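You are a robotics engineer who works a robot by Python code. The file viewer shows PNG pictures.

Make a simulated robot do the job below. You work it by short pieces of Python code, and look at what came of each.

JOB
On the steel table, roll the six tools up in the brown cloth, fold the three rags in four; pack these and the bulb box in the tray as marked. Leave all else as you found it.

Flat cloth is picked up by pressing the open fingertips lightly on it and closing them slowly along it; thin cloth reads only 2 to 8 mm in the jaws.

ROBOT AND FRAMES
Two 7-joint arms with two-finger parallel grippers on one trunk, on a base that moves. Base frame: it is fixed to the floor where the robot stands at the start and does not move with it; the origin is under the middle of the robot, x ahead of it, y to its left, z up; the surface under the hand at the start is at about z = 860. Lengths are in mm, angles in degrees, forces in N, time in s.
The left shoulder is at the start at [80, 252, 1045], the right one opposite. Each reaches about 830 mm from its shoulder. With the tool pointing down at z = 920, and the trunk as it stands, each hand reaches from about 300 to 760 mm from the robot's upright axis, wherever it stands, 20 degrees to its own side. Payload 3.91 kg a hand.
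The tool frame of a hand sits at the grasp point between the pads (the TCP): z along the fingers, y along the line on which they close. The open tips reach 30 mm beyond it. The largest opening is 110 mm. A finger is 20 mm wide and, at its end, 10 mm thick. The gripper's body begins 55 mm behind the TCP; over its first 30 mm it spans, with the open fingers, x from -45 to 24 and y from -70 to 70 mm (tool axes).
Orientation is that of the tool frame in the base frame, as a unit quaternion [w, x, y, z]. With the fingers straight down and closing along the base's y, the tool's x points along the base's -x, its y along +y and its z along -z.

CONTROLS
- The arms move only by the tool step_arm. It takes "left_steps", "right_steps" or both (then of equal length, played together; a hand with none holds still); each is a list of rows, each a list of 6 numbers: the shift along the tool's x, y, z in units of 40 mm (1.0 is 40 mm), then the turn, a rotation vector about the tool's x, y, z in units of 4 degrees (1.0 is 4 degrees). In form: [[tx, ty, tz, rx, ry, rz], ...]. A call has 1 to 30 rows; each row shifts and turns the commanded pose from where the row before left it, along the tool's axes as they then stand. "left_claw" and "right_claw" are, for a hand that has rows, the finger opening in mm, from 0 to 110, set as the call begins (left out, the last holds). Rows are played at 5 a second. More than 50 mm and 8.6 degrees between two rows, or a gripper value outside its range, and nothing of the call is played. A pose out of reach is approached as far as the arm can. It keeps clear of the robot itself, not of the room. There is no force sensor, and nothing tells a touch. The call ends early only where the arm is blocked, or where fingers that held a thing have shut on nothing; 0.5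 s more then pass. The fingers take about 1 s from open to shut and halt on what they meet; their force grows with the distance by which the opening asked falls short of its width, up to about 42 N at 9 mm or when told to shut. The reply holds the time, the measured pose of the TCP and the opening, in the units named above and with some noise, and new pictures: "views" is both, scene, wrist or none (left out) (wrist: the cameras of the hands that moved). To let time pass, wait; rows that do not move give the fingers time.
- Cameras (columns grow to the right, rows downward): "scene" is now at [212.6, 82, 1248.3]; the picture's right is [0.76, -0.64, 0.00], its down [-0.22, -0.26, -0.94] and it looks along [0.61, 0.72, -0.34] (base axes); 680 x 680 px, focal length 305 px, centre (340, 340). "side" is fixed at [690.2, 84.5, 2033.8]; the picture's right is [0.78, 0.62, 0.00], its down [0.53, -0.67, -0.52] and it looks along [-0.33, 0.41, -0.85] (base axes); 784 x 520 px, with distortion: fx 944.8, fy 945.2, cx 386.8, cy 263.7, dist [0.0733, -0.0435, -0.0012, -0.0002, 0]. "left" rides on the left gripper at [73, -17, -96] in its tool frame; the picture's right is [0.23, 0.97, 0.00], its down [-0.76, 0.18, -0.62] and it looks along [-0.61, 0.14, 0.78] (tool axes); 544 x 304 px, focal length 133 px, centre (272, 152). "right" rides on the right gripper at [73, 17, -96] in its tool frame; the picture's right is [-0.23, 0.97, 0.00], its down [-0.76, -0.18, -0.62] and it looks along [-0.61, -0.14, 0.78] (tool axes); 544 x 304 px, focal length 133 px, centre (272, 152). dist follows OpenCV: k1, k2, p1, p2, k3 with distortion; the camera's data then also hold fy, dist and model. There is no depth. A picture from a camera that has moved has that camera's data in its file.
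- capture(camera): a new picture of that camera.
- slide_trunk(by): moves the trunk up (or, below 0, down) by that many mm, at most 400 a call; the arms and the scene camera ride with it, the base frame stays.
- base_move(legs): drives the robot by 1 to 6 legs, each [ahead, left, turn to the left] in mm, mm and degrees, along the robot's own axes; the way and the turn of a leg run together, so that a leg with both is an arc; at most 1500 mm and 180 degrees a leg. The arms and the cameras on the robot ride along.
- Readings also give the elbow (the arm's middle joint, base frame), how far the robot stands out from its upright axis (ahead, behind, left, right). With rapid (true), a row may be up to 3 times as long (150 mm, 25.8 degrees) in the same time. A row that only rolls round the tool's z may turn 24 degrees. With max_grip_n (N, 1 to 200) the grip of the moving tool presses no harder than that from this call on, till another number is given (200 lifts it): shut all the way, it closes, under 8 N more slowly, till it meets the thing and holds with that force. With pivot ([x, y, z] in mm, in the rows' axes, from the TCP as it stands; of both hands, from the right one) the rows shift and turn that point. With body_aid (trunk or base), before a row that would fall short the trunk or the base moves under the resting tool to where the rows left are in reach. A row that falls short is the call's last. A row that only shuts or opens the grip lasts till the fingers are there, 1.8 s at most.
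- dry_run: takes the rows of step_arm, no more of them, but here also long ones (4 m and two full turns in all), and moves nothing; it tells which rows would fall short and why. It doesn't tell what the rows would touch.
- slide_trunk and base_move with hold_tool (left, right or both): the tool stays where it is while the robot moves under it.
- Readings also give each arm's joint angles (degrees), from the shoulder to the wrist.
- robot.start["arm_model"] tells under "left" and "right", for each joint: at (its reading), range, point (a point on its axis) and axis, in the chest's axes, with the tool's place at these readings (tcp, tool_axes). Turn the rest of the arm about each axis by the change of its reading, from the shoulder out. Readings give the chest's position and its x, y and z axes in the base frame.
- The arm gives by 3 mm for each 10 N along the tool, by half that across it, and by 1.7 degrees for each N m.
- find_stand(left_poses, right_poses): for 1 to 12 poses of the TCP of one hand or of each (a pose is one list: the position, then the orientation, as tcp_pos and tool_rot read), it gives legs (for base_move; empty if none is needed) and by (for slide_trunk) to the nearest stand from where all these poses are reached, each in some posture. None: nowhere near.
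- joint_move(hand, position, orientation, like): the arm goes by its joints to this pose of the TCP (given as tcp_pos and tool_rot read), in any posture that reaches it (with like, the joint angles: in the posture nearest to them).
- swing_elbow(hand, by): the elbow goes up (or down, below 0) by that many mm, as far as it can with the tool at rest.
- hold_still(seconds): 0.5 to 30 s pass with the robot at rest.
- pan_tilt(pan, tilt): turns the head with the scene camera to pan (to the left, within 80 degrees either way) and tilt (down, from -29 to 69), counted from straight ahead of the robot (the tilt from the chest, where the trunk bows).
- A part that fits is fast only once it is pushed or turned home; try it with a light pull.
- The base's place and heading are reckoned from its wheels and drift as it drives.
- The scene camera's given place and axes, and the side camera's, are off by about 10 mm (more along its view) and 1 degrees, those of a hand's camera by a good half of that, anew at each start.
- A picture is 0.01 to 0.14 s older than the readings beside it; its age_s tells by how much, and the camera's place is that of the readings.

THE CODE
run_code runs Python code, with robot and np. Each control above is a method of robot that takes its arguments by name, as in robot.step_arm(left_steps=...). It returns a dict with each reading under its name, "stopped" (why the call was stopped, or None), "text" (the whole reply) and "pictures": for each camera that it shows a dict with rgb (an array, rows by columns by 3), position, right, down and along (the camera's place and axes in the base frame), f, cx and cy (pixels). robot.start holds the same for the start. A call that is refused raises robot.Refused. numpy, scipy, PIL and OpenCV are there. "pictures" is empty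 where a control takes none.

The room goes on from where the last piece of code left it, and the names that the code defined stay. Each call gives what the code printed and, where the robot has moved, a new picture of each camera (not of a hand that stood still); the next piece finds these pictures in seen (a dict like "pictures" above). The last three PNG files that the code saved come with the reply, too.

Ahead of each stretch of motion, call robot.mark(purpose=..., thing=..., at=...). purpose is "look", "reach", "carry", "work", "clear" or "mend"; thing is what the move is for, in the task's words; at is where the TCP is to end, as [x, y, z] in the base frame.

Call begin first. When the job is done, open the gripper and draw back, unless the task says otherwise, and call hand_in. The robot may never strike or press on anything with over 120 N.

Request:
begin()

```text
The code runs in /workdir/runs/start0.
clock: 0.0
left_tcp_pos: [199.2, 610.6, 1094.9]
left_tool_rot: [-0.003, -0.002, 1.0, 0.003]
left_grip_width: 110.0
left_joint angles: [83.1, 135.6, -39.1, 102.7, 121.5, -101.9, -16.8]
left_elbow: [-77.1, 498.1, 1208.0]
right_tcp_pos: [363.0, 32.3, 1115.9]
right_tool_rot: [0.003, -0.001, 1.0, 0.002]
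right_grip_width: 110.0
right_joint angles: [151.1, 6.5, -73.1, 94.9, 120.0, -105.4, 96.6]
right_elbow: [371.0, -260.9, 1209.1]
trunk travel left (down, up): [-307.0, 207.0]
robot x, y, heading: [-0.0, 4.2, 0.2]
stands out: [450.0, 320.0, 680.0, 320.0]
chest position: [62.9, -0.1, 1056.5]
chest axes: [[0.8364, 0.0, -0.5482], [0.0, 1.0, 0.0], [0.5482, 0.0, 0.8364]]
head pan, tilt: [49.9, 20.1]
at 0 s; pictures: scene, right, left, side
```

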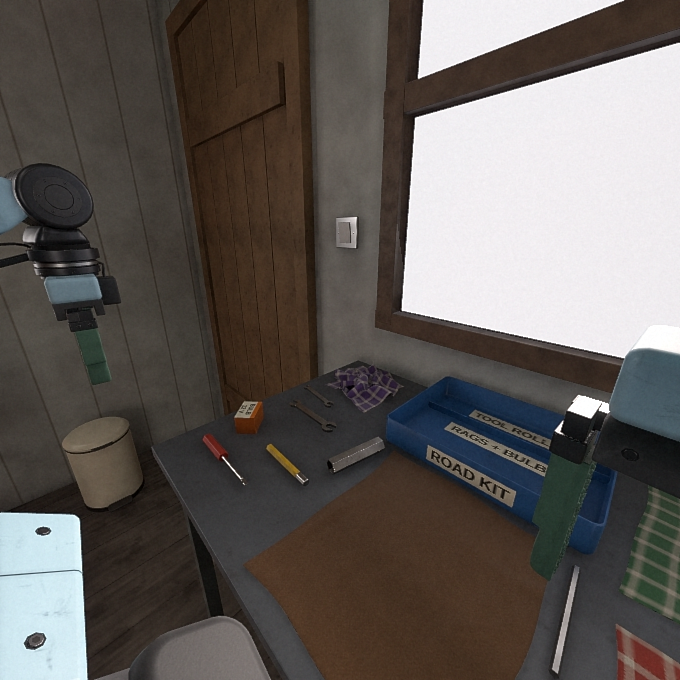

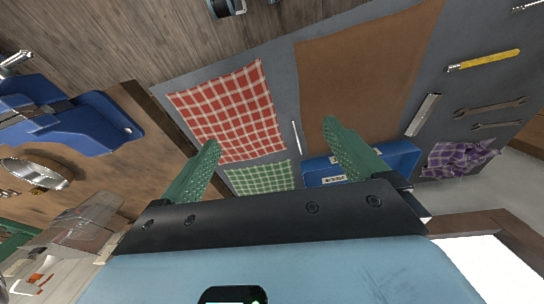

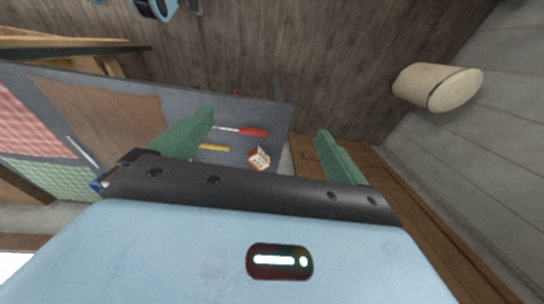

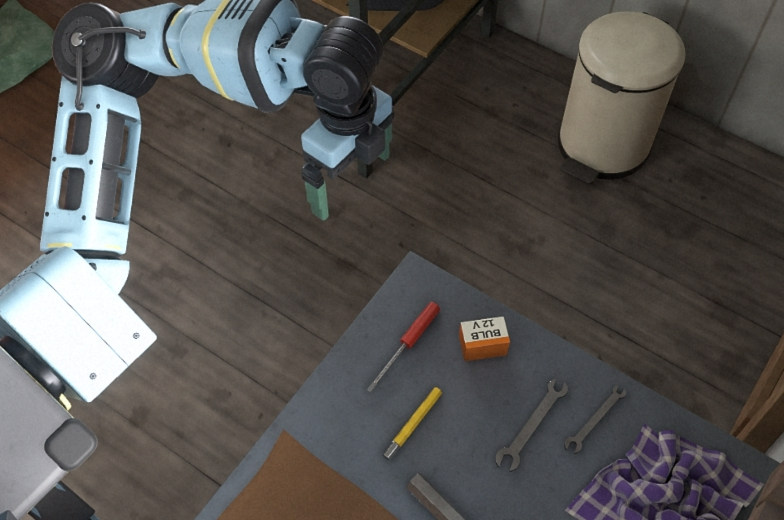

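```python
import json
print(robot.start.keys())
for k,v in robot.start.items():
    if k!='pictures': print(k, v)
for k,p in robot.start['pictures'].items():
    print(k,{a:(b if a!='rgb' else b.shape) for a,b in p.items()})
from PIL import Image
for k,p in robot.start['pictures'].items():
    Image.fromarray(p['rgb']).save(f'start_{k}.png')
robot.mark(purpose="look", thing="steel table", at=[363,32,1116])
r=robot.pan_tilt(pan=0,tilt=50)
print(r['text'])
```

```text
dict_keys(['stopped', 'text', 'clock', 'left_tcp_pos', 'left_tool_rot', 'left_grip_width', 'left_joint angles', 'left_elbow', 'right_tcp_pos', 'right_tool_rot', 'right_grip_width', 'right_joint angles', 'right_elbow', 'trunk travel left (down, up)', 'robot x, y, heading', 'stands out', 'chest position', 'chest axes', 'head pan, tilt', 'pictures', 'arm_model'])
stopped None
text clock: 0.0
left_tcp_pos: [199.2, 610.6, 1094.9]
left_tool_rot: [-0.003, -0.002, 1.0, 0.003]
left_grip_width: 110.0
left_joint angles: [83.1, 135.6, -39.1, 102.7, 121.5, -101.9, -16.8]
left_elbow: [-77.1, 498.1, 1208.0]
right_tcp_pos: [363.0, 32.3, 1115.9]
right_tool_rot: [0.003, -0.001, 1.0, 0.002]
right_grip_width: 110.0
right_joint angles: [151.1, 6.5, -73.1, 94.9, 120.0, -105.4, 96.6]
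right_elbow: [371.0, -260.9, 1209.1]
trunk travel left (down, up): [-307.0, 207.0]
robot x, y, heading: [-0.0, 4.2, 0.2]
stands out: [450.0, 320.0, 680.0, 320.0]
chest position: [62.9, -0.1, 1056.5]
chest axes: [[0.8364, 0.0, -0.5482], [0.0, 1.0, 0.0], [0.5482, 0.0, 0.8364]]
head pan, tilt: [49.9, 20.1]
clock 0.0
left_tcp_pos [199.2, 610.6, 1094.9]
left_tool_rot [-0.003, -0.002, 1.0, 0.003]
left_grip_width 110.0
left_joint angles [83.1, 135.6, -39.1, 102.7, 121.5, -101.9, -16.8]
left_elbow [-77.1, 498.1, 1208.0]
right_tcp_pos [363.0, 32.3, 1115.9]
right_tool_rot [0.003, -0.001, 1.0, 0.002]
right_grip_width 110.0
right_joint angles [151.1, 6.5, -73.1, 94.9, 120.0, -105.4, 96.6]
right_elbow [371.0, -260.9, 1209.1]
trunk travel left (down, up) [-307.0, 207.0]
robot x, y, heading [-0.0, 4.2, 0.2]
stands out [450.0, 320.0, 680.0, 320.0]
chest position [62.9, -0.1, 1056.5]
chest axes [[0.8364, 0.0, -0.5482], [0.0, 1.0, 0.0], [0.5482, 0.0, 0.8364]]
head pan, tilt [49.9, 20.1]
arm_model {'left': {'at': [83.12, 135.58, -39.09, 102.67, 121.46, -101.87, -16.82], 'range': [[-66.0, 170.0], [-23.0, 147.0], [-147.0, 147.0], [2.0, 144.0], [-164.0, 164.0], [-115.0, 115.0], [-172.0, 172.0]], 'point': [[20.0, 182.0, 0.0], [20.0, 252.0, 0.0], [-50.8, 321.9, 8.5], [-200.0, 498.5, 50.0], [-151.1, 550.0, 124.2], [-10.3, 609.7, 266.6], [19.5, 610.0, 220.4]], 'axis': [[0.0, -1.0, 0.0], [0.1198, 0.0, 0.9928], [0.709, -0.7, -0.0856], [0.4638, 0.5543, -0.6911], [-0.6738, -0.2858, -0.6814], [0.2487, -0.9561, 0.1552], [-0.5423, -0.0047, 0.8402]], 'slides': [False, False, False, False, False, False, False], 'tcp': [92.7, 610.6, 106.9], 'tool_axes': [[-0.8401, -0.0039, -0.5423], [-0.0058, 1.0, 0.0019], [0.5423, 0.0047, -0.8402]]}, 'right': {'at': [151.15, 6.5, -73.09, 94.87, 120.05, -105.38, 96.63], 'range':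 [[-66.0, 170.0], [-23.0, 147.0], [-147.0, 147.0], [2.0, 144.0], [-164.0, 164.0], [-115.0, 115.0], [-172.0, 172.0]], 'point': [[20.0, -182.0, 0.0], [20.0, -252.0, 0.0], [67.9, -263.3, 86.9], [173.5, -261.2, 296.7], [163.5, -168.1, 339.1], [112.8, 31.8, 372.6], [143.3, 32.0, 326.8]], 'axis': [[0.0, -1.0, 0.0], [0.8759, 0.0, -0.4826], [0.4795, -0.1132, 0.8702], [-0.8539, -0.2891, 0.4328], [-0.2425, 0.9568, 0.1606], [0.8262, 0.1169, 0.5512], [0.5547, 0.0031, -0.8321]], 'slides': [False, False, False, False, False, False, False], 'tcp': [218.2, 32.4, 214.5], 'tool_axes': [[-0.8321, -0.0015, -0.5547], [-0.0029, 1.0, 0.0017], [0.5547, 0.0031, -0.8321]]}}
scene {'position': array([ 212.6,   82. , 1248.3]), 'right': array([ 0.7647, -0.6443,  0.    ]), 'down': array([-0.2209, -0.2622, -0.9394]), 'along': array([ 0.6053,  0.7184, -0.3429]), 'f': 304.6, 'cx': 340.0, 'cy': 340.0, 'age_s': 0.045, 'rgb': (680, 680, 3)}
right {'position': array([ 290.1,   48.9, 1210.6]), 'right': array([0.2268, 0.974 , 0.0038]), 'down': array([ 0.7575, -0.1789,  0.6279]), 'along': array([ 0.6122, -0.1396, -0.7784]), 'f': 133.1, 'cx': 272.0, 'cy': 152.0, 'age_s': 0.021, 'rgb': (304, 544, 3)}
left {'position': array([ 128.4,  591.4, 1191.4]), 'right': array([-0.2299,  0.9732,  0.0059]), 'down': array([0.7662, 0.1773, 0.6176]), 'along': array([ 0.6001,  0.1465, -0.7864]), 'f': 133.1, 'cx': 272.0, 'cy': 152.0, 'age_s': 0.053, 'rgb': (304, 544, 3)}
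side {'position': array([ 690.2,   84.5, 2033.8]), 'right': array([0.7808, 0.6248, 0.    ]), 'down': array([ 0.5332, -0.6663, -0.5213]), 'along': array([-0.3257,  0.407 , -0.8534]), 'f': 944.8, 'cx': 386.8, 'cy': 263.7, 'fy': 945.2, 'dist': array([ 0.0733, -0.0435, -0.0012, -0.0002,  0.    ]), 'model': 'radial', 'age_s': 0.044, 'rgb': (520, 784, 3)}
clock: 1.0
left_tcp_pos: [199.2, 610.6, 1094.8]
left_tool_rot: [-0.003, -0.002, 1.0, 0.003]
left_grip_width: 110.0
left_joint angles: [83.1, 135.6, -39.1, 102.7, 121.5, -101.9, -16.8]
left_elbow: [-77.1, 498.1, 1208.0]
right_tcp_pos: [363.0, 32.3, 1115.9]
right_tool_rot: [0.003, -0.001, 1.0, 0.002]
right_grip_width: 110.0
right_joint angles: [151.1, 6.5, -73.1, 94.9, 120.0, -105.4, 96.6]
right_elbow: [371.0, -260.9, 1209.1]
trunk travel left (down, up): [-307.0, 207.0]
robot x, y, heading: [-0.0, 4.2, 0.2]
stands out: [450.0, 320.0, 680.0, 320.0]
chest position: [62.9, -0.1, 1056.5]
chest axes: [[0.8364, 0.0, -0.5482], [0.0, 1.0, 0.0], [0.5482, 0.0, 0.8364]]
head pan, tilt: [49.9, 20.1]
cut short: leg 1
at 1 s; pictures: scene, side, start_right.png, start_left.png, start_side.png
```

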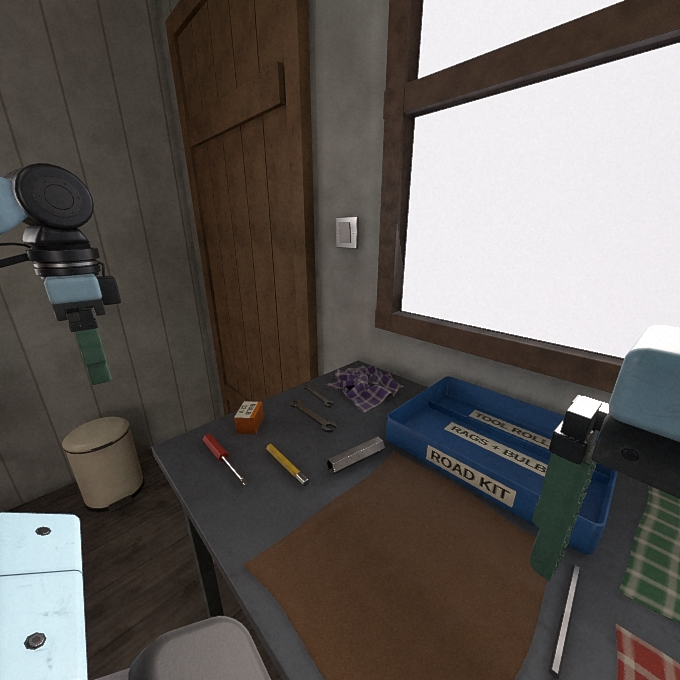

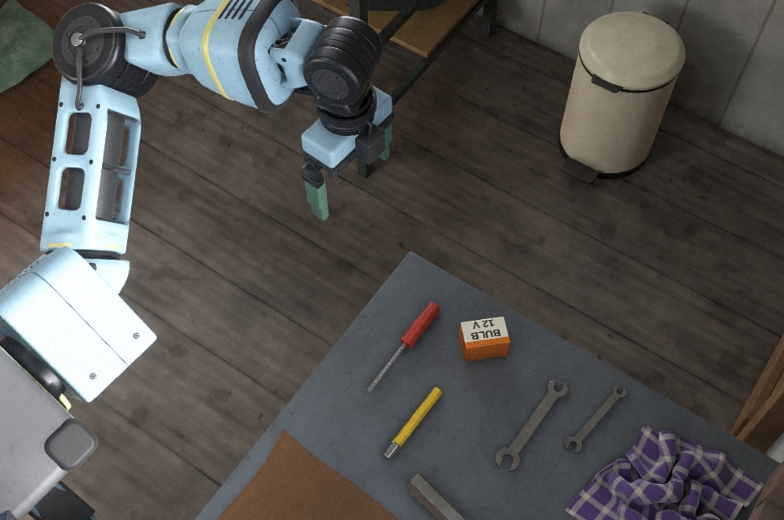

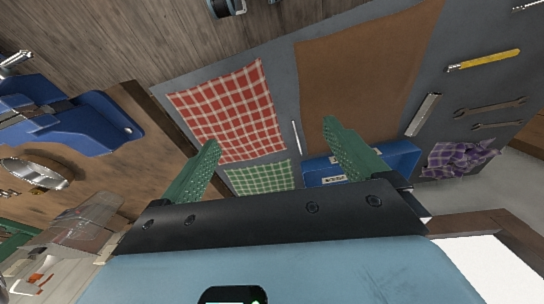

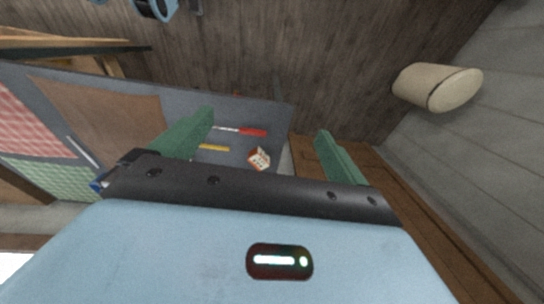

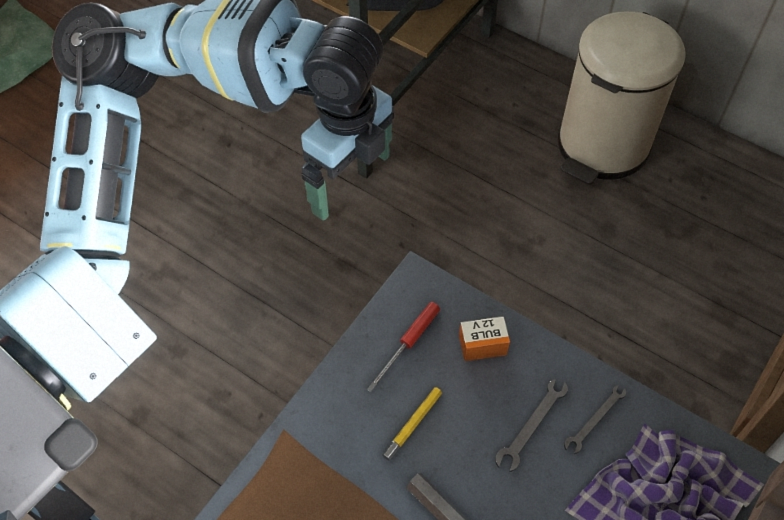

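```python
print(r['stopped'], [ (k,v) for k,v in r.items() if k not in ('pictures','text')][-4:])
import cv2
from scipy.spatial.transform import Rotation as Rot, Slerp
def ray(p,u,v):
    if 'dist' in p:
        K=np.array([[p['f'],0,p['cx']],[0,p['fy'],p['cy']],[0,0,1.]])
        x,y=cv2.undistortPoints(np.array([[[u,v]]],float),K,p['dist'])[0,0]
    else:
        x,y=(u-p['cx'])/p['f'],(v-p['cy'])/p['f']
    d=p['along']+x*p['right']+y*p['down']
    return d/np.linalg.norm(d)
def onz(p,u,v,z=860):
    d=ray(p,u,v); t=(z-p['position'][2])/d[2]
    return p['position']+t*d
def proj(p,P):
    P=np.asarray(P,float); d=P-p['position']
    x=d@p['right']/(d@p['along']); y=d@p['down']/(d@p['along'])
    if 'dist' in p:
        k1,k2,p1,p2,k3=p['dist']; r2=x*x+y*y; s=1+k1*r2+k2*r2*r2+k3*r2**3
        x,y=x*s+2*p1*x*y+p2*(r2+2*x*x), y*s+p1*(r2+2*y*y)+2*p2*x*y
        return np.stack([p['cx']+p['f']*x,p['cy']+p['fy']*y],-1)
    return np.stack([p['cx']+p['f']*x,p['cy']+p['f']*y],-1)
def ortho(p,x0=200,x1=950,y0=-650,y1=750,z=860,s=1.0,grid=True):
    # rows: x decreasing downward (far at top); cols: y decreasing to right
    xs=np.arange(x1,x0,-1/s); ys=np.arange(y1,y0,-1/s)
    X,Y=np.meshgrid(xs,ys,indexing='ij')
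    P=np.stack([X,Y,np.full_like(X,z,dtype=float)],-1)
    uv=proj(p,P).astype(np.float32)
    ok=((P-p['position'])@p['along'])>1
    im=cv2.remap(p['rgb'],uv[...,0],uv[...,1],cv2.INTER_CUBIC)
    im[~ok]=0
    if grid:
        st=100 if s<1.5 else 50 if s<3 else 20
        ov=im.copy()
        for x in np.arange(np.ceil(x0/st)*st,x1,st):
            rr=int(round((x1-x)*s)); cv2.line(ov,(0,rr),(im.shape[1],rr),(0,255,255),1)
        for y in np.arange(np.ceil(y0/st)*st,y1,st):
            c=int(round((y1-y)*s)); cv2.line(ov,(c,0),(c,im.shape[0]),(0,255,255),1)
        im=cv2.addWeighted(im,0.75,ov,0.25,0)
        for x in np.arange(np.ceil(x0/st)*st,x1,st):
            rr=int(round((x1-x)*s)); cv2.putText(im,str(int(x)),(2,rr-2),0,0.4,(255,255,0),1)
        for y in np.arange(np.ceil(y0/st)*st,y1,st):
            c=int(round((y1-y)*s)); cv2.putText(im,str(int(y)),(c+2,12),0,0.4,(255,255,0),1)
    return im
def save(im,n): Image.fromarray(im).save(n+'.png')
def gam(im,g=0.7): return (255*(im/255.)**g).astype(np.uint8)
S=robot.start['pictures']
save(gam(ortho(S['scene'])),'o1'); save(gam(ortho(S['right'])),'o2'); save(gam(ortho(S['side'])),'o3')
```

```text
None [('chest position', [62.9, -0.1, 1056.5]), ('chest axes', [[0.8364, 0.0, -0.5482], [0.0, 1.0, 0.0], [0.5482, 0.0, 0.8364]]), ('head pan, tilt', [49.9, 20.1]), ('cut short', 'leg 1')]
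at 1 s; pictures: o1.png, o2.png, o3.png
```

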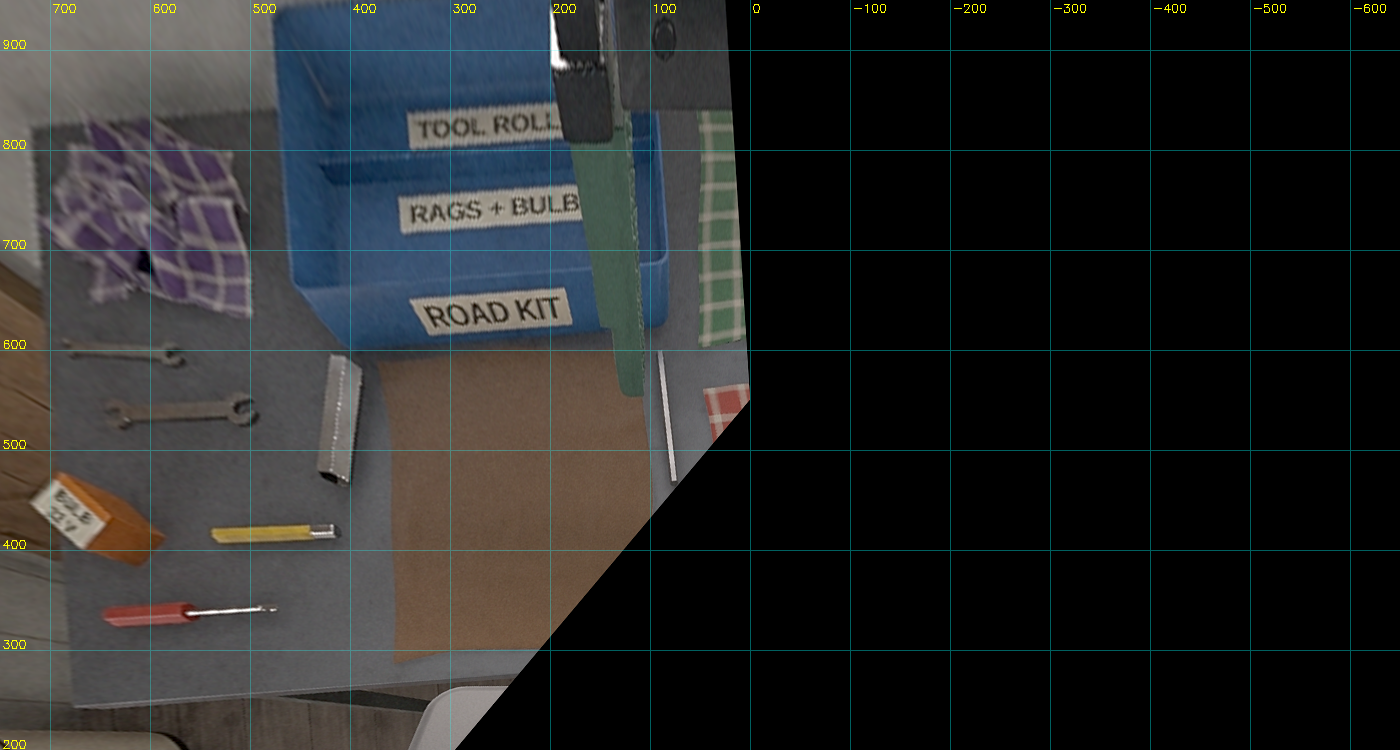

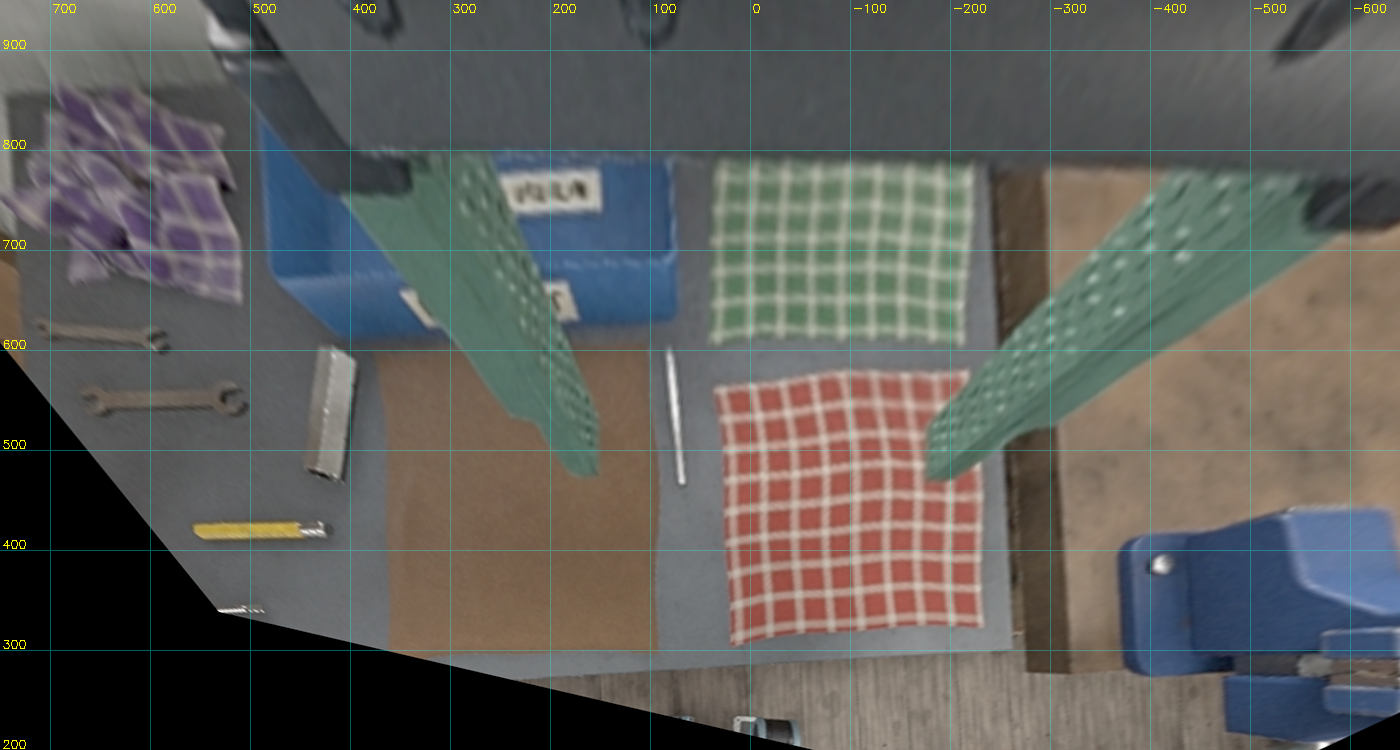

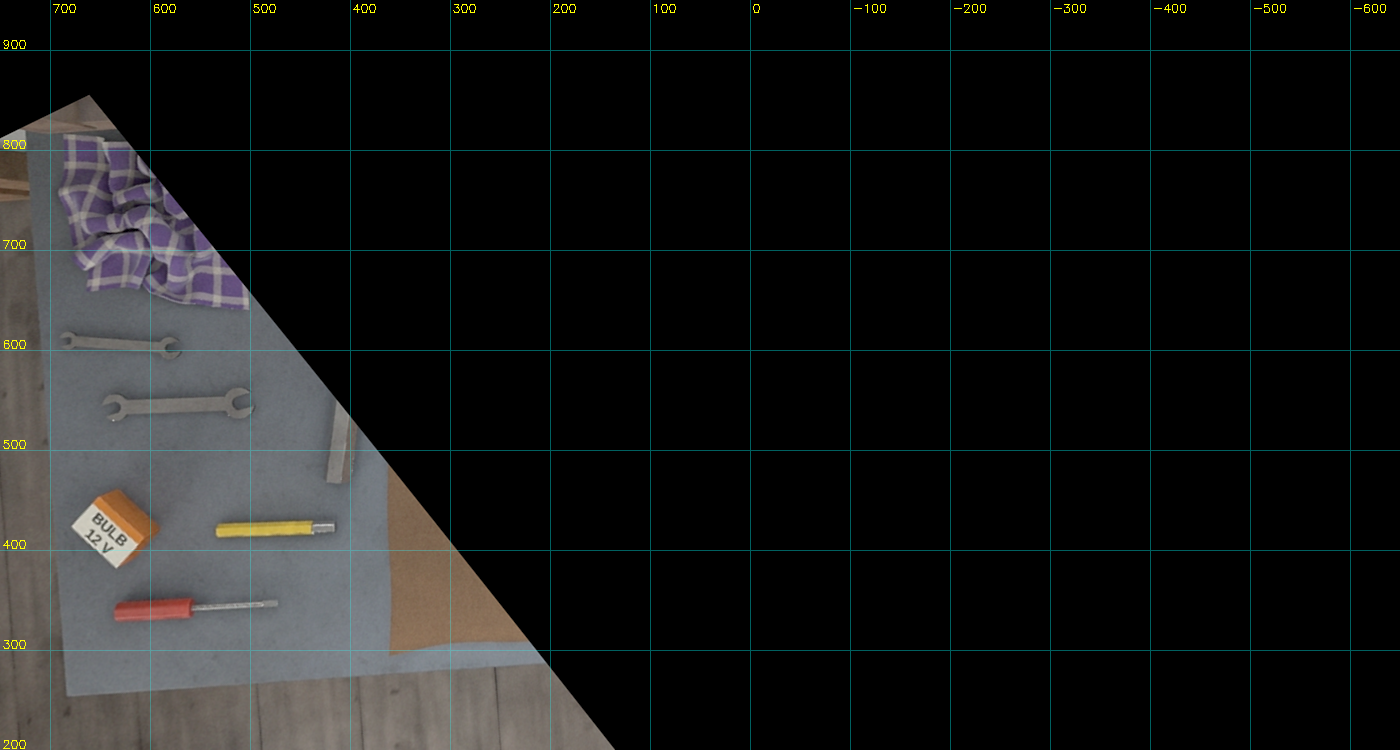

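```python
from scipy.interpolate import CubicSpline, PchipInterpolator
def q2R(q): return Rot.from_quat([q[1],q[2],q[3],q[0]])
def R2q(R): x,y,z,w=R.as_quat(); return [w,x,y,z]
R0=Rot.from_matrix(np.diag([-1,1,-1.]))
def Rd(yaw=0,tx=0,ty=0):
    # fingers down, turned by yaw about base z; then leaned about base x (tx) and base y (ty)
    return Rot.from_rotvec([tx,ty,0],degrees=True)*Rot.from_euler('z',yaw,degrees=True)*R0
last=r
CMD={h:(np.array(r[h+'_tcp_pos'],float),q2R(r[h+'_tool_rot'])) for h in ('left','right')}
def meas(h): return np.array(last[h+'_tcp_pos'],float),q2R(last[h+'_tool_rot'])
def sync(h=None):
    for k in ([h] if h else ('left','right')): CMD[k]=meas(k)
def rows_from(p,R,poses):
    rows=[]
    for P,Q in poses:
        t=R.inv().apply(P-p)/40; w=(R.inv()*Q).as_rotvec(degrees=True)/4
        rows.append([float(a) for a in (*t,*w)]); p,R=P,Q
    return rows
def dense(h,wps,start=None):
    p0,Q0=start or CMD[h]
    P=[np.array(p0,float)];Q=[Q0]
    for w in wps:
        if isinstance(w,tuple): P.append(np.array(w[0],float));Q.append(w[1] if w[1] is not None else Q[-1])
        else: P.append(np.array(w,float));Q.append(Q[-1])
    return np.array(P),Rot.concatenate(Q)
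def plan(wd,v=40,w=7.5,n=None,ease=True):
    # wd: {hand:[waypoints]} with equal counts; smooth path through them
    D={h:dense(h,x) for h,x in wd.items()}
    seg=np.max([np.maximum(np.linalg.norm(np.diff(P,axis=0),axis=1)/v,np.degrees((Q[:-1].inv()*Q[1:]).magnitude())/w) for P,Q in D.values()],axis=0)+1e-3
    T=np.r_[0,np.cumsum(seg)]
    N=n or max(1,int(np.ceil(T[-1]+(1.5 if ease and T[-1]>1.5 else 0))))
    while True:
        wt=np.ones(N)
        if ease and N>=4: wt[0]=.55;wt[-1]=.35;wt[-2]=.75
        t=np.cumsum(wt)/wt.sum()*T[-1]; t[-1]=T[-1]; t=np.minimum(t,T[-1])
        out={};ok=True
        for h,(P,Q) in D.items():
            pp=PchipInterpolator(T,P)(t); qq=Slerp(T,Q)(t)
            out[h]=[(pp[i],qq[i]) for i in range(N)]
            rw=np.array(rows_from(*CMD[h],out[h]))
            if np.linalg.norm(rw[:,:3],axis=1).max()*40>49.5 or np.linalg.norm(rw[:,3:],axis=1).max()*4>8.5: ok=False
        if ok: return out
        N+=1
def status(hs=('left','right')):
    for h in hs:
        p,Q=meas(h); c,C=CMD[h]
        print(h,'tcp',p,'d',np.round(p-c,1),'drot',np.round((Q*C.inv()).as_rotvec(degrees=True),1),'grip',last[h+'_grip_width'],'j',last[h+'_joint angles'])
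def play(out,claw={},views='none',quiet=False,**kw):
    global last
    N=len(next(iter(out.values())))
    for a in range(0,N,30):
        args={}
        for h,ps in out.items():
            args[h+'_steps']=rows_from(*CMD[h],ps[a:a+30])
            if h in claw and a==0: args[h+'_claw']=claw[h]
        if views!='none' and a+30>=N: args['views']=views
        last=robot.step_arm(**args,**kw)
        for h,ps in out.items(): CMD[h]=ps[min(a+30,N)-1]
        extra={k:v for k,v in last.items() if k not in BASEKEYS}
        if last['stopped'] or extra:
            print('STOP',last['stopped'],extra)
            if last['stopped']: break
    if not quiet: status(list(out))
    return last
BASEKEYS=set(robot.start.keys())
def go(h,wps,claw=None,v=40,w=7.5,n=None,views='none',ease=True,**kw):
    return play(plan({h:wps},v,w,n,ease),{} if claw is None else {h:claw},views,**kw)
def go2(L,Rr,claw=None,v=40,w=7.5,n=None,views='none',ease=True,**kw):
    c={} if claw is None else ({'left':claw,'right':claw} if np.isscalar(claw) else {'left':claw[0],'right':claw[1]})
    return play(plan({'left':L,'right':Rr},v,w,n,ease),c,views,**kw)
def grip(h,c,n=1,**kw):
    hs=[h] if isinstance(h,str) else h
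    return play({k:[CMD[k]]*n for k in hs},{k:c for k in hs},**kw)
def dry(**wd):
    args={}
    for h,x in wd.items():
        P,Q=dense(h,x); args[h+'_steps']=rows_from(*CMD[h],[(P[i],Q[i]) for i in range(1,len(P))])
    d=robot.dry_run(**args); print(d['text']); return d
dry(right=[([535,78,980],Rd(6)),([535,78,890],Rd(6)),([535,78,960],Rd(6)),([420,230,960],Rd(90)),([420,230,890],Rd(90))])
dry(right=[([535,78,980],Rd(6)),([535,78,890],Rd(6)),([535,78,960],Rd(6)),([420,230,960],Rd(-90)),([420,230,890],Rd(-90))])
dry(left=[([545,570,980],Rd(-90)),([545,570,890],Rd(-90)),([420,230,960],Rd(-90)),([420,230,890],Rd(-90)),([605,630,890],Rd(-90))])
dry(left=[([545,570,980],Rd(90)),([545,570,890],Rd(90)),([420,230,960],Rd(90)),([420,230,890],Rd(90)),([605,630,890],Rd(90))])
dry(right=[([535,0,980],Rd(0)),([700,0,890],Rd(0)),([780,0,890],Rd(0)),([850,0,890],Rd(0))])
```

```text
right hand would fall short: row 4, 5 (row 4: the arm would meet the robot's body; short by 125.0 mm and 55.0 degrees; no clear posture reaches the last pose from here; it does with the base 71.0 mm ahead and 71.0 to the left; it does with the tool turned by [30.0, 0.0, 0.0] degrees about the base axes; with body_aid the robot looks for a place from which the rows are in reach)
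right hand would fall short: row 4, 5 (row 4: the arm would meet the robot's body; short by 126.0 mm and 64.0 degrees; no clear posture reaches the last pose from here; it does with the base 71.0 mm ahead and 71.0 to the left; it does with the tool turned by [30.0, 0.0, 0.0] degrees about the base axes; with body_aid the robot looks for a place from which the rows are in reach)
left hand would fall short: row 5 (row 5: the arm is stretched; short by 6.0 mm and 0.0 degrees; the last pose is in reach with the trunk moved by -100.0 mm; with body_aid the robot looks for a place from which the rows are in reach)
left hand would fall short: row 5 (row 5: the arm is stretched; short by 6.0 mm and 0.0 degrees; the last pose is in reach with the trunk moved by -100.0 mm; with body_aid the robot looks for a place from which the rows are in reach)
right hand would fall short: row 2, 3, 4 (row 2: the arm would meet the robot's body; short by 40.0 mm and 0.0 degrees; no clear posture reaches the last pose from here; it does with the base 300.0 mm ahead and 0.0 to the left; with body_aid the robot looks for a place from which the rows are in reach)
at 1 s; pictures: scene, side
```

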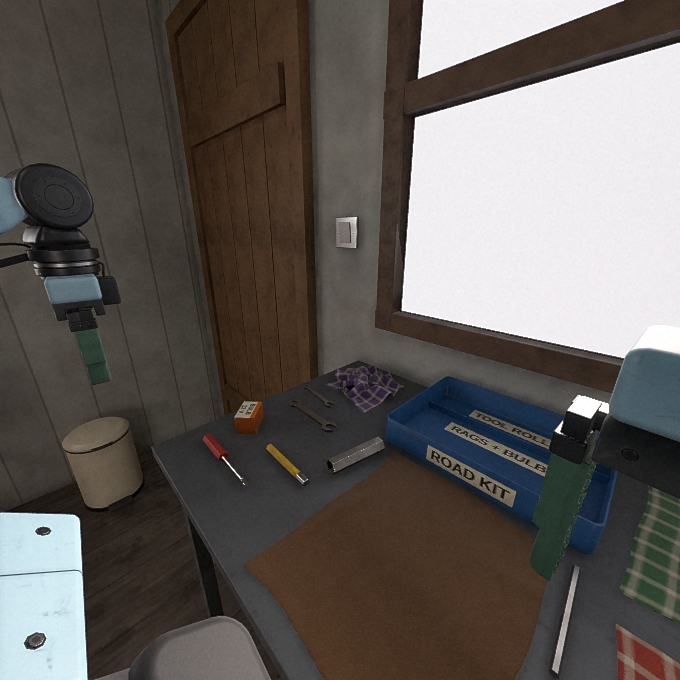

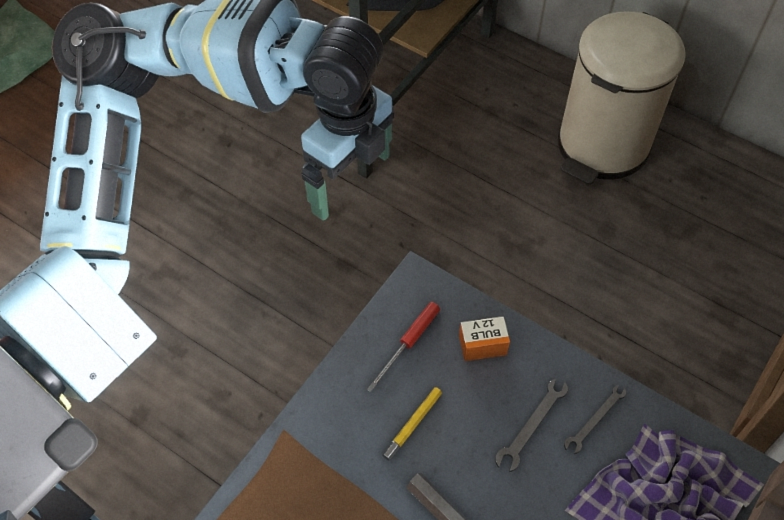

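```python
robot.mark(purpose="reach", thing="tommy bar (tool)", at=[520,-160,1030])
go('right',[([520,-160,1030],Rd(6))],claw=50,views='wrist')
A_right=last['pictures']['right']
robot.mark(purpose="look", thing="steel table", at=[520,-160,1030])
last=robot.pan_tilt(pan=5,tilt=50); print(last['text'])
A_scene=last['pictures']['scene']
print({a:b for a,b in A_scene.items() if a!='rgb'})
```

```text
STOP None {"right joints allow a turn about the tool's z of": [120.0, -230.0]}
right tcp [ 519.6 -160.3 1030.5] d [-0.4 -0.3  0.5] drot [ 0.1 -0.1 -0.3] grip 49.7 j [142.1, 33.6, -86.1, 93.7, 106.9, -102.9, 56.8]
clock: 4.7
left_tcp_pos: [199.2, 610.6, 1094.8]
left_tool_rot: [-0.003, -0.002, 1.0, 0.003]
left_grip_width: 110.0
left_joint angles: [83.1, 135.6, -39.1, 102.7, 121.4, -101.9, -16.8]
left_elbow: [-76.8, 499.0, 1208.1]
right_tcp_pos: [519.3, -159.9, 1030.8]
right_tool_rot: [0.002, -0.05, 0.999, 0.0]
right_grip_width: 49.7
right_joint angles: [142.2, 33.6, -86.1, 93.8, 106.9, -102.9, 57.0]
right_elbow: [356.9, -411.1, 1142.9]
trunk travel left (down, up): [-307.0, 207.0]
robot x, y, heading: [-0.0, 4.2, 0.2]
stands out: [570.0, 320.0, 680.0, 480.0]
chest position: [62.9, -0.1, 1056.7]
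chest axes: [[0.8364, 0.0, -0.5481], [0.0, 1.0, 0.0], [0.5481, 0.0, 0.8364]]
head pan, tilt: [5.1, 49.9]
{'position': array([ 229.9,    7.6, 1196.7]), 'right': array([ 0.0884, -0.9961,  0.    ]), 'down': array([-0.7615, -0.0676, -0.6446]), 'along': array([ 0.6421,  0.057 , -0.7645]), 'f': 304.6, 'cx': 340.0, 'cy': 340.0, 'age_s': 0.056}
at 5 s; pictures: scene, right, side
```

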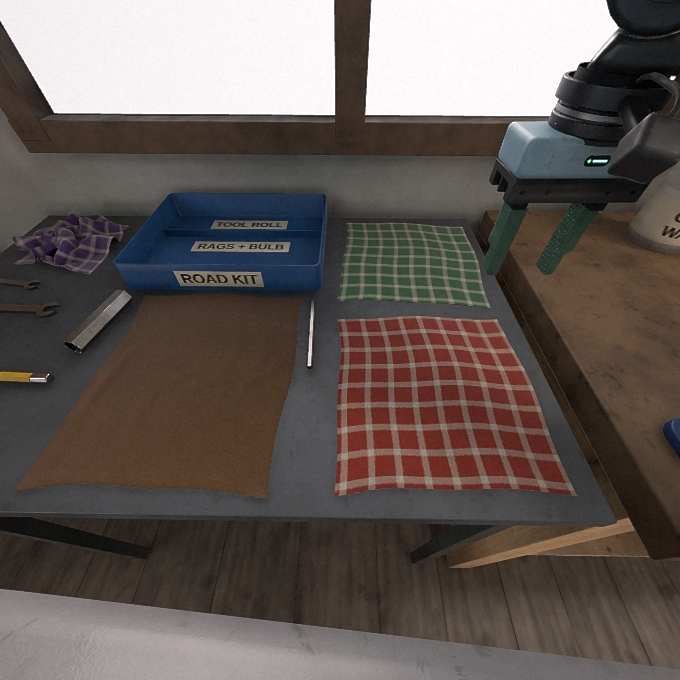

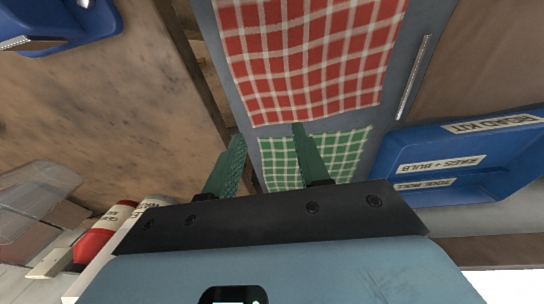

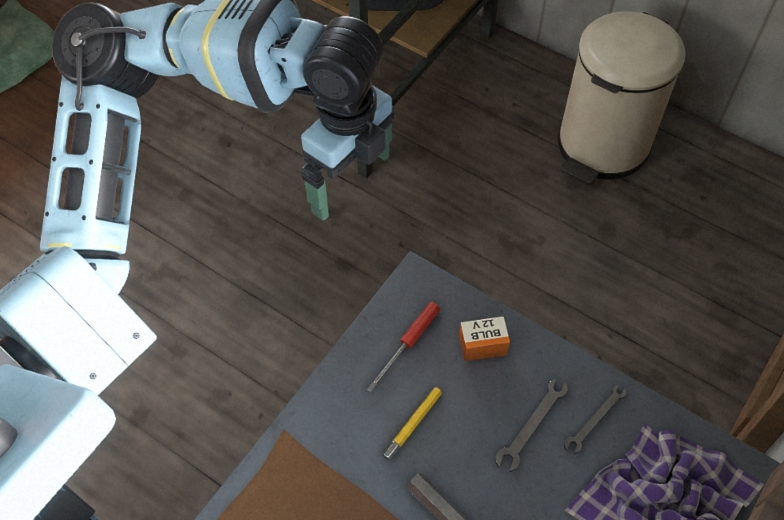

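```python
BASEKEYS|={"right joints allow a turn about the tool's z of","left joints allow a turn about the tool's z of"}
save(gam(ortho(A_scene)),'o1')
robot.mark(purpose="reach", thing="tommy bar (tool)", at=[520,80,1030])
last=robot.base_move(legs=[[0,240,0]]); print(last['text']); sync()
B_scene=last['pictures']['scene']
save(gam(ortho(B_scene)),'o2')
```

```text
clock: 7.6
left_tcp_pos: [198.9, 849.6, 1095.3]
left_tool_rot: [-0.003, -0.002, 1.0, 0.003]
left_grip_width: 110.0
left_joint angles: [83.1, 135.6, -39.1, 102.7, 121.5, -101.9, -16.8]
left_elbow: [-77.0, 738.1, 1208.1]
right_tcp_pos: [519.5, 78.9, 1030.7]
right_tool_rot: [0.002, -0.05, 0.999, 0.0]
right_grip_width: 49.7
right_joint angles: [142.2, 33.6, -86.1, 93.8, 106.9, -102.9, 57.0]
right_elbow: [356.9, -172.0, 1143.1]
trunk travel left (down, up): [-307.0, 207.0]
robot x, y, heading: [2.8, 237.3, 0.0]
stands out: [570.0, 320.0, 680.0, 480.0]
chest position: [63.1, 238.8, 1056.4]
chest axes: [[0.8364, 0.0007, -0.5481], [-0.0004, 1.0, 0.0006], [0.5481, -0.0003, 0.8364]]
head pan, tilt: [5.1, 49.9]
at 8 s; pictures: scene, right, left, side, o1.png, o2.png
```

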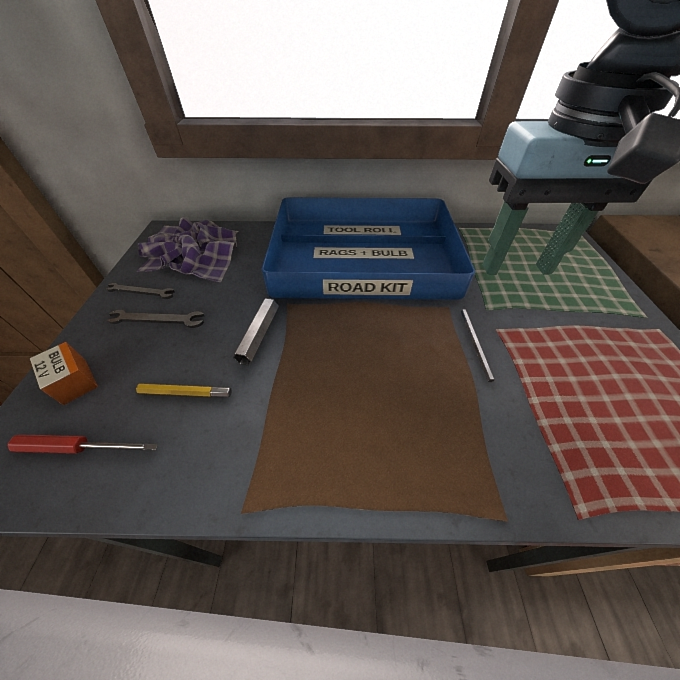

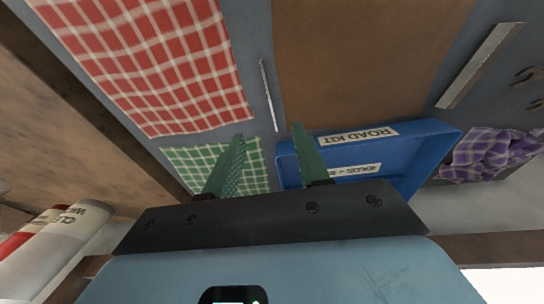

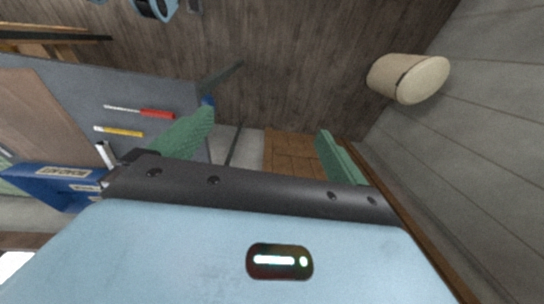

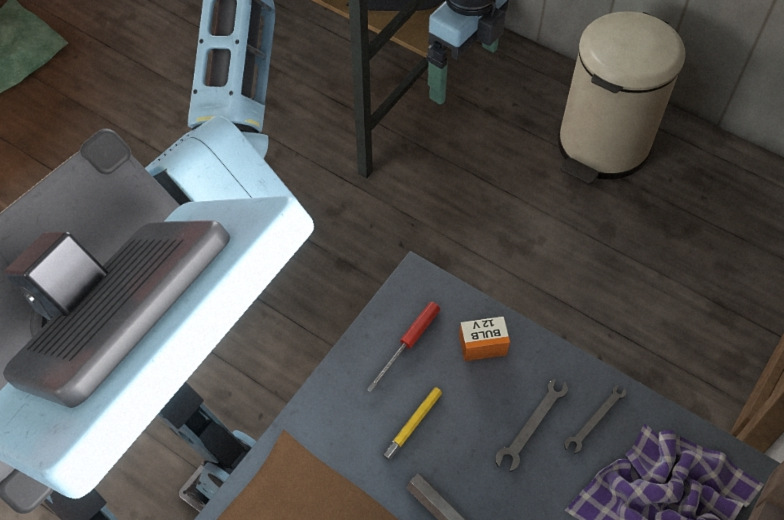

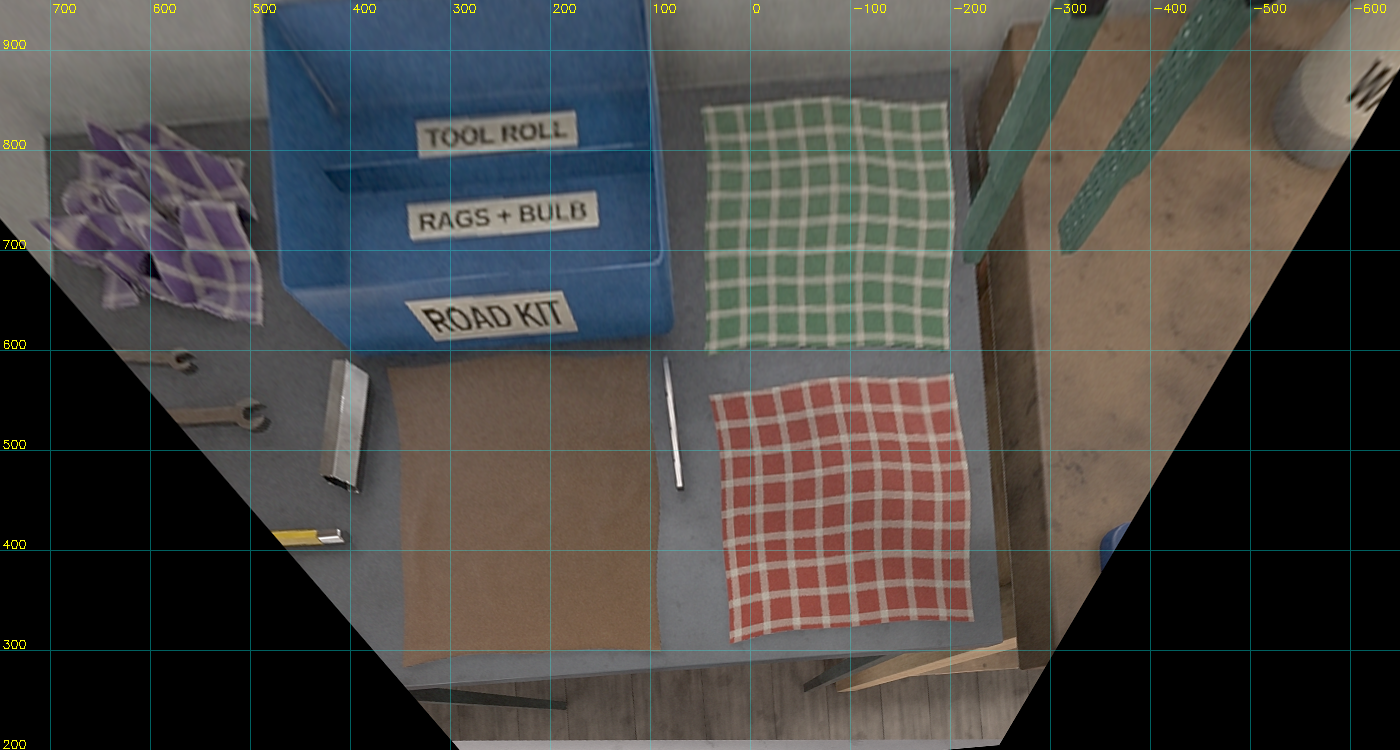

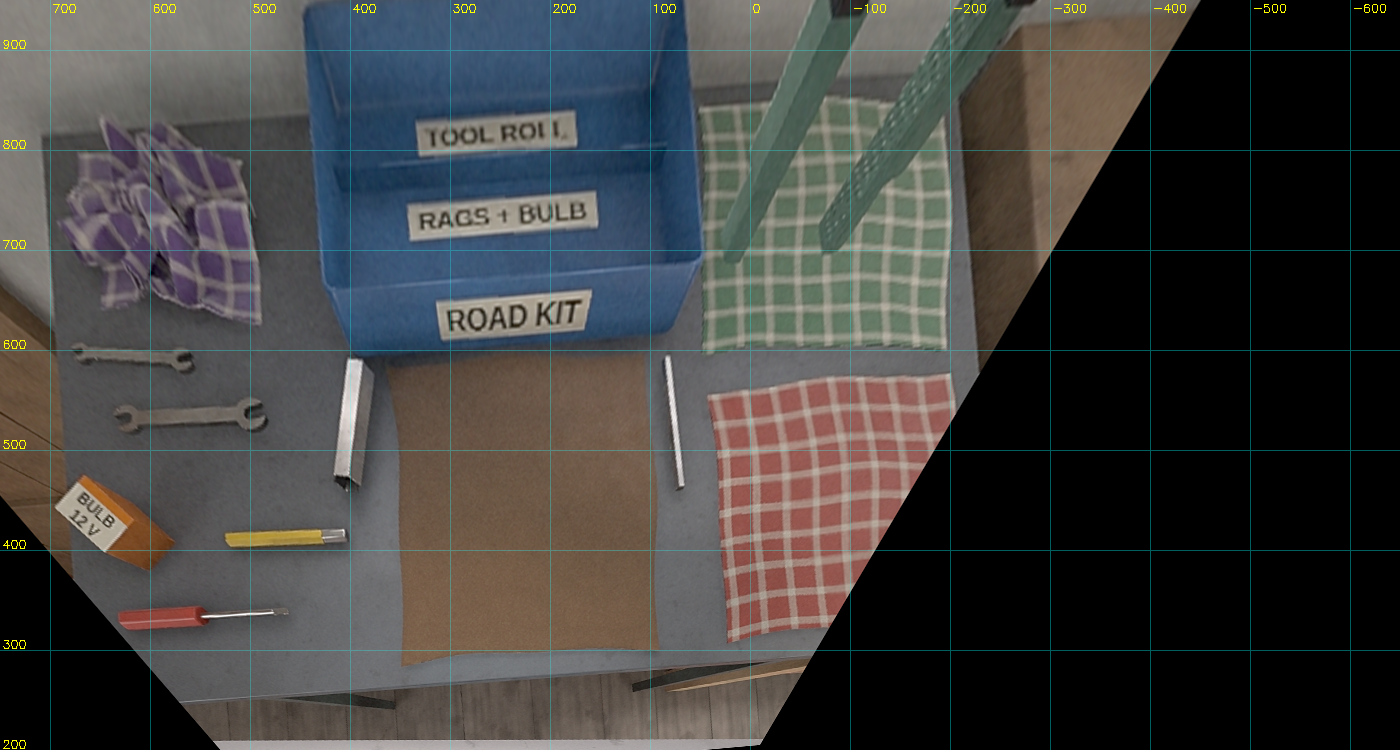

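```python
def finger_pts(h,st=None):
    st=st or last
    p=np.array(st[h+'_tcp_pos']);Q=q2R(st[h+'_tool_rot']);w=st[h+'_grip_width']/2
    out=[]
    for s in (1,-1):
        out.append(np.array([p+Q.apply([a,s*b,30]) for a,b in [(-10,w),(10,w),(10,w+10),(-10,w+10)]]))
    return out
def crop(p,u0,v0,u1,v1,k=4,polys=(),g=0.75,ticks=True):
    im=gam(cv2.resize(p['rgb'][v0:v1,u0:u1],None,fx=k,fy=k,interpolation=cv2.INTER_CUBIC),g).copy()
    for P in polys:
        uv=(proj(p,P)-[u0,v0]+0.5)*k-0.5
        cv2.polylines(im,[np.round(uv).astype(np.int32)],True,(255,0,255),1)
    if ticks:
        st=10 if k>=5 else 20 if k>=2.5 else 50
        for u in range((u0//st+1)*st,u1,st):
            x=int((u-u0+0.5)*k); cv2.line(im,(x,0),(x,6),(255,255,0),1); cv2.putText(im,str(u),(x-10,17),0,0.35,(255,255,0),1)
        for v in range((v0//st+1)*st,v1,st):
            y=int((v-v0+0.5)*k); cv2.line(im,(0,y),(6,y),(255,255,0),1); cv2.putText(im,str(v),(8,y+4),0,0.35,(255,255,0),1)
    return im
B={k:v for k,v in seen.items()}
save(crop(B['scene'],460,180,620,300,6,finger_pts('right')),'c1')
save(crop(B['right'],200,40,360,200,6,finger_pts('right')),'c2')
save(np.hstack([crop(B['left'],170,80,380,200,5,finger_pts('left')),cv2.resize(crop(B['side'],410,10,530,130,5,finger_pts('left')),(600,600))]),'c3')
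```

```text
at 8 s; pictures: c1.png, c2.png, c3.png
```

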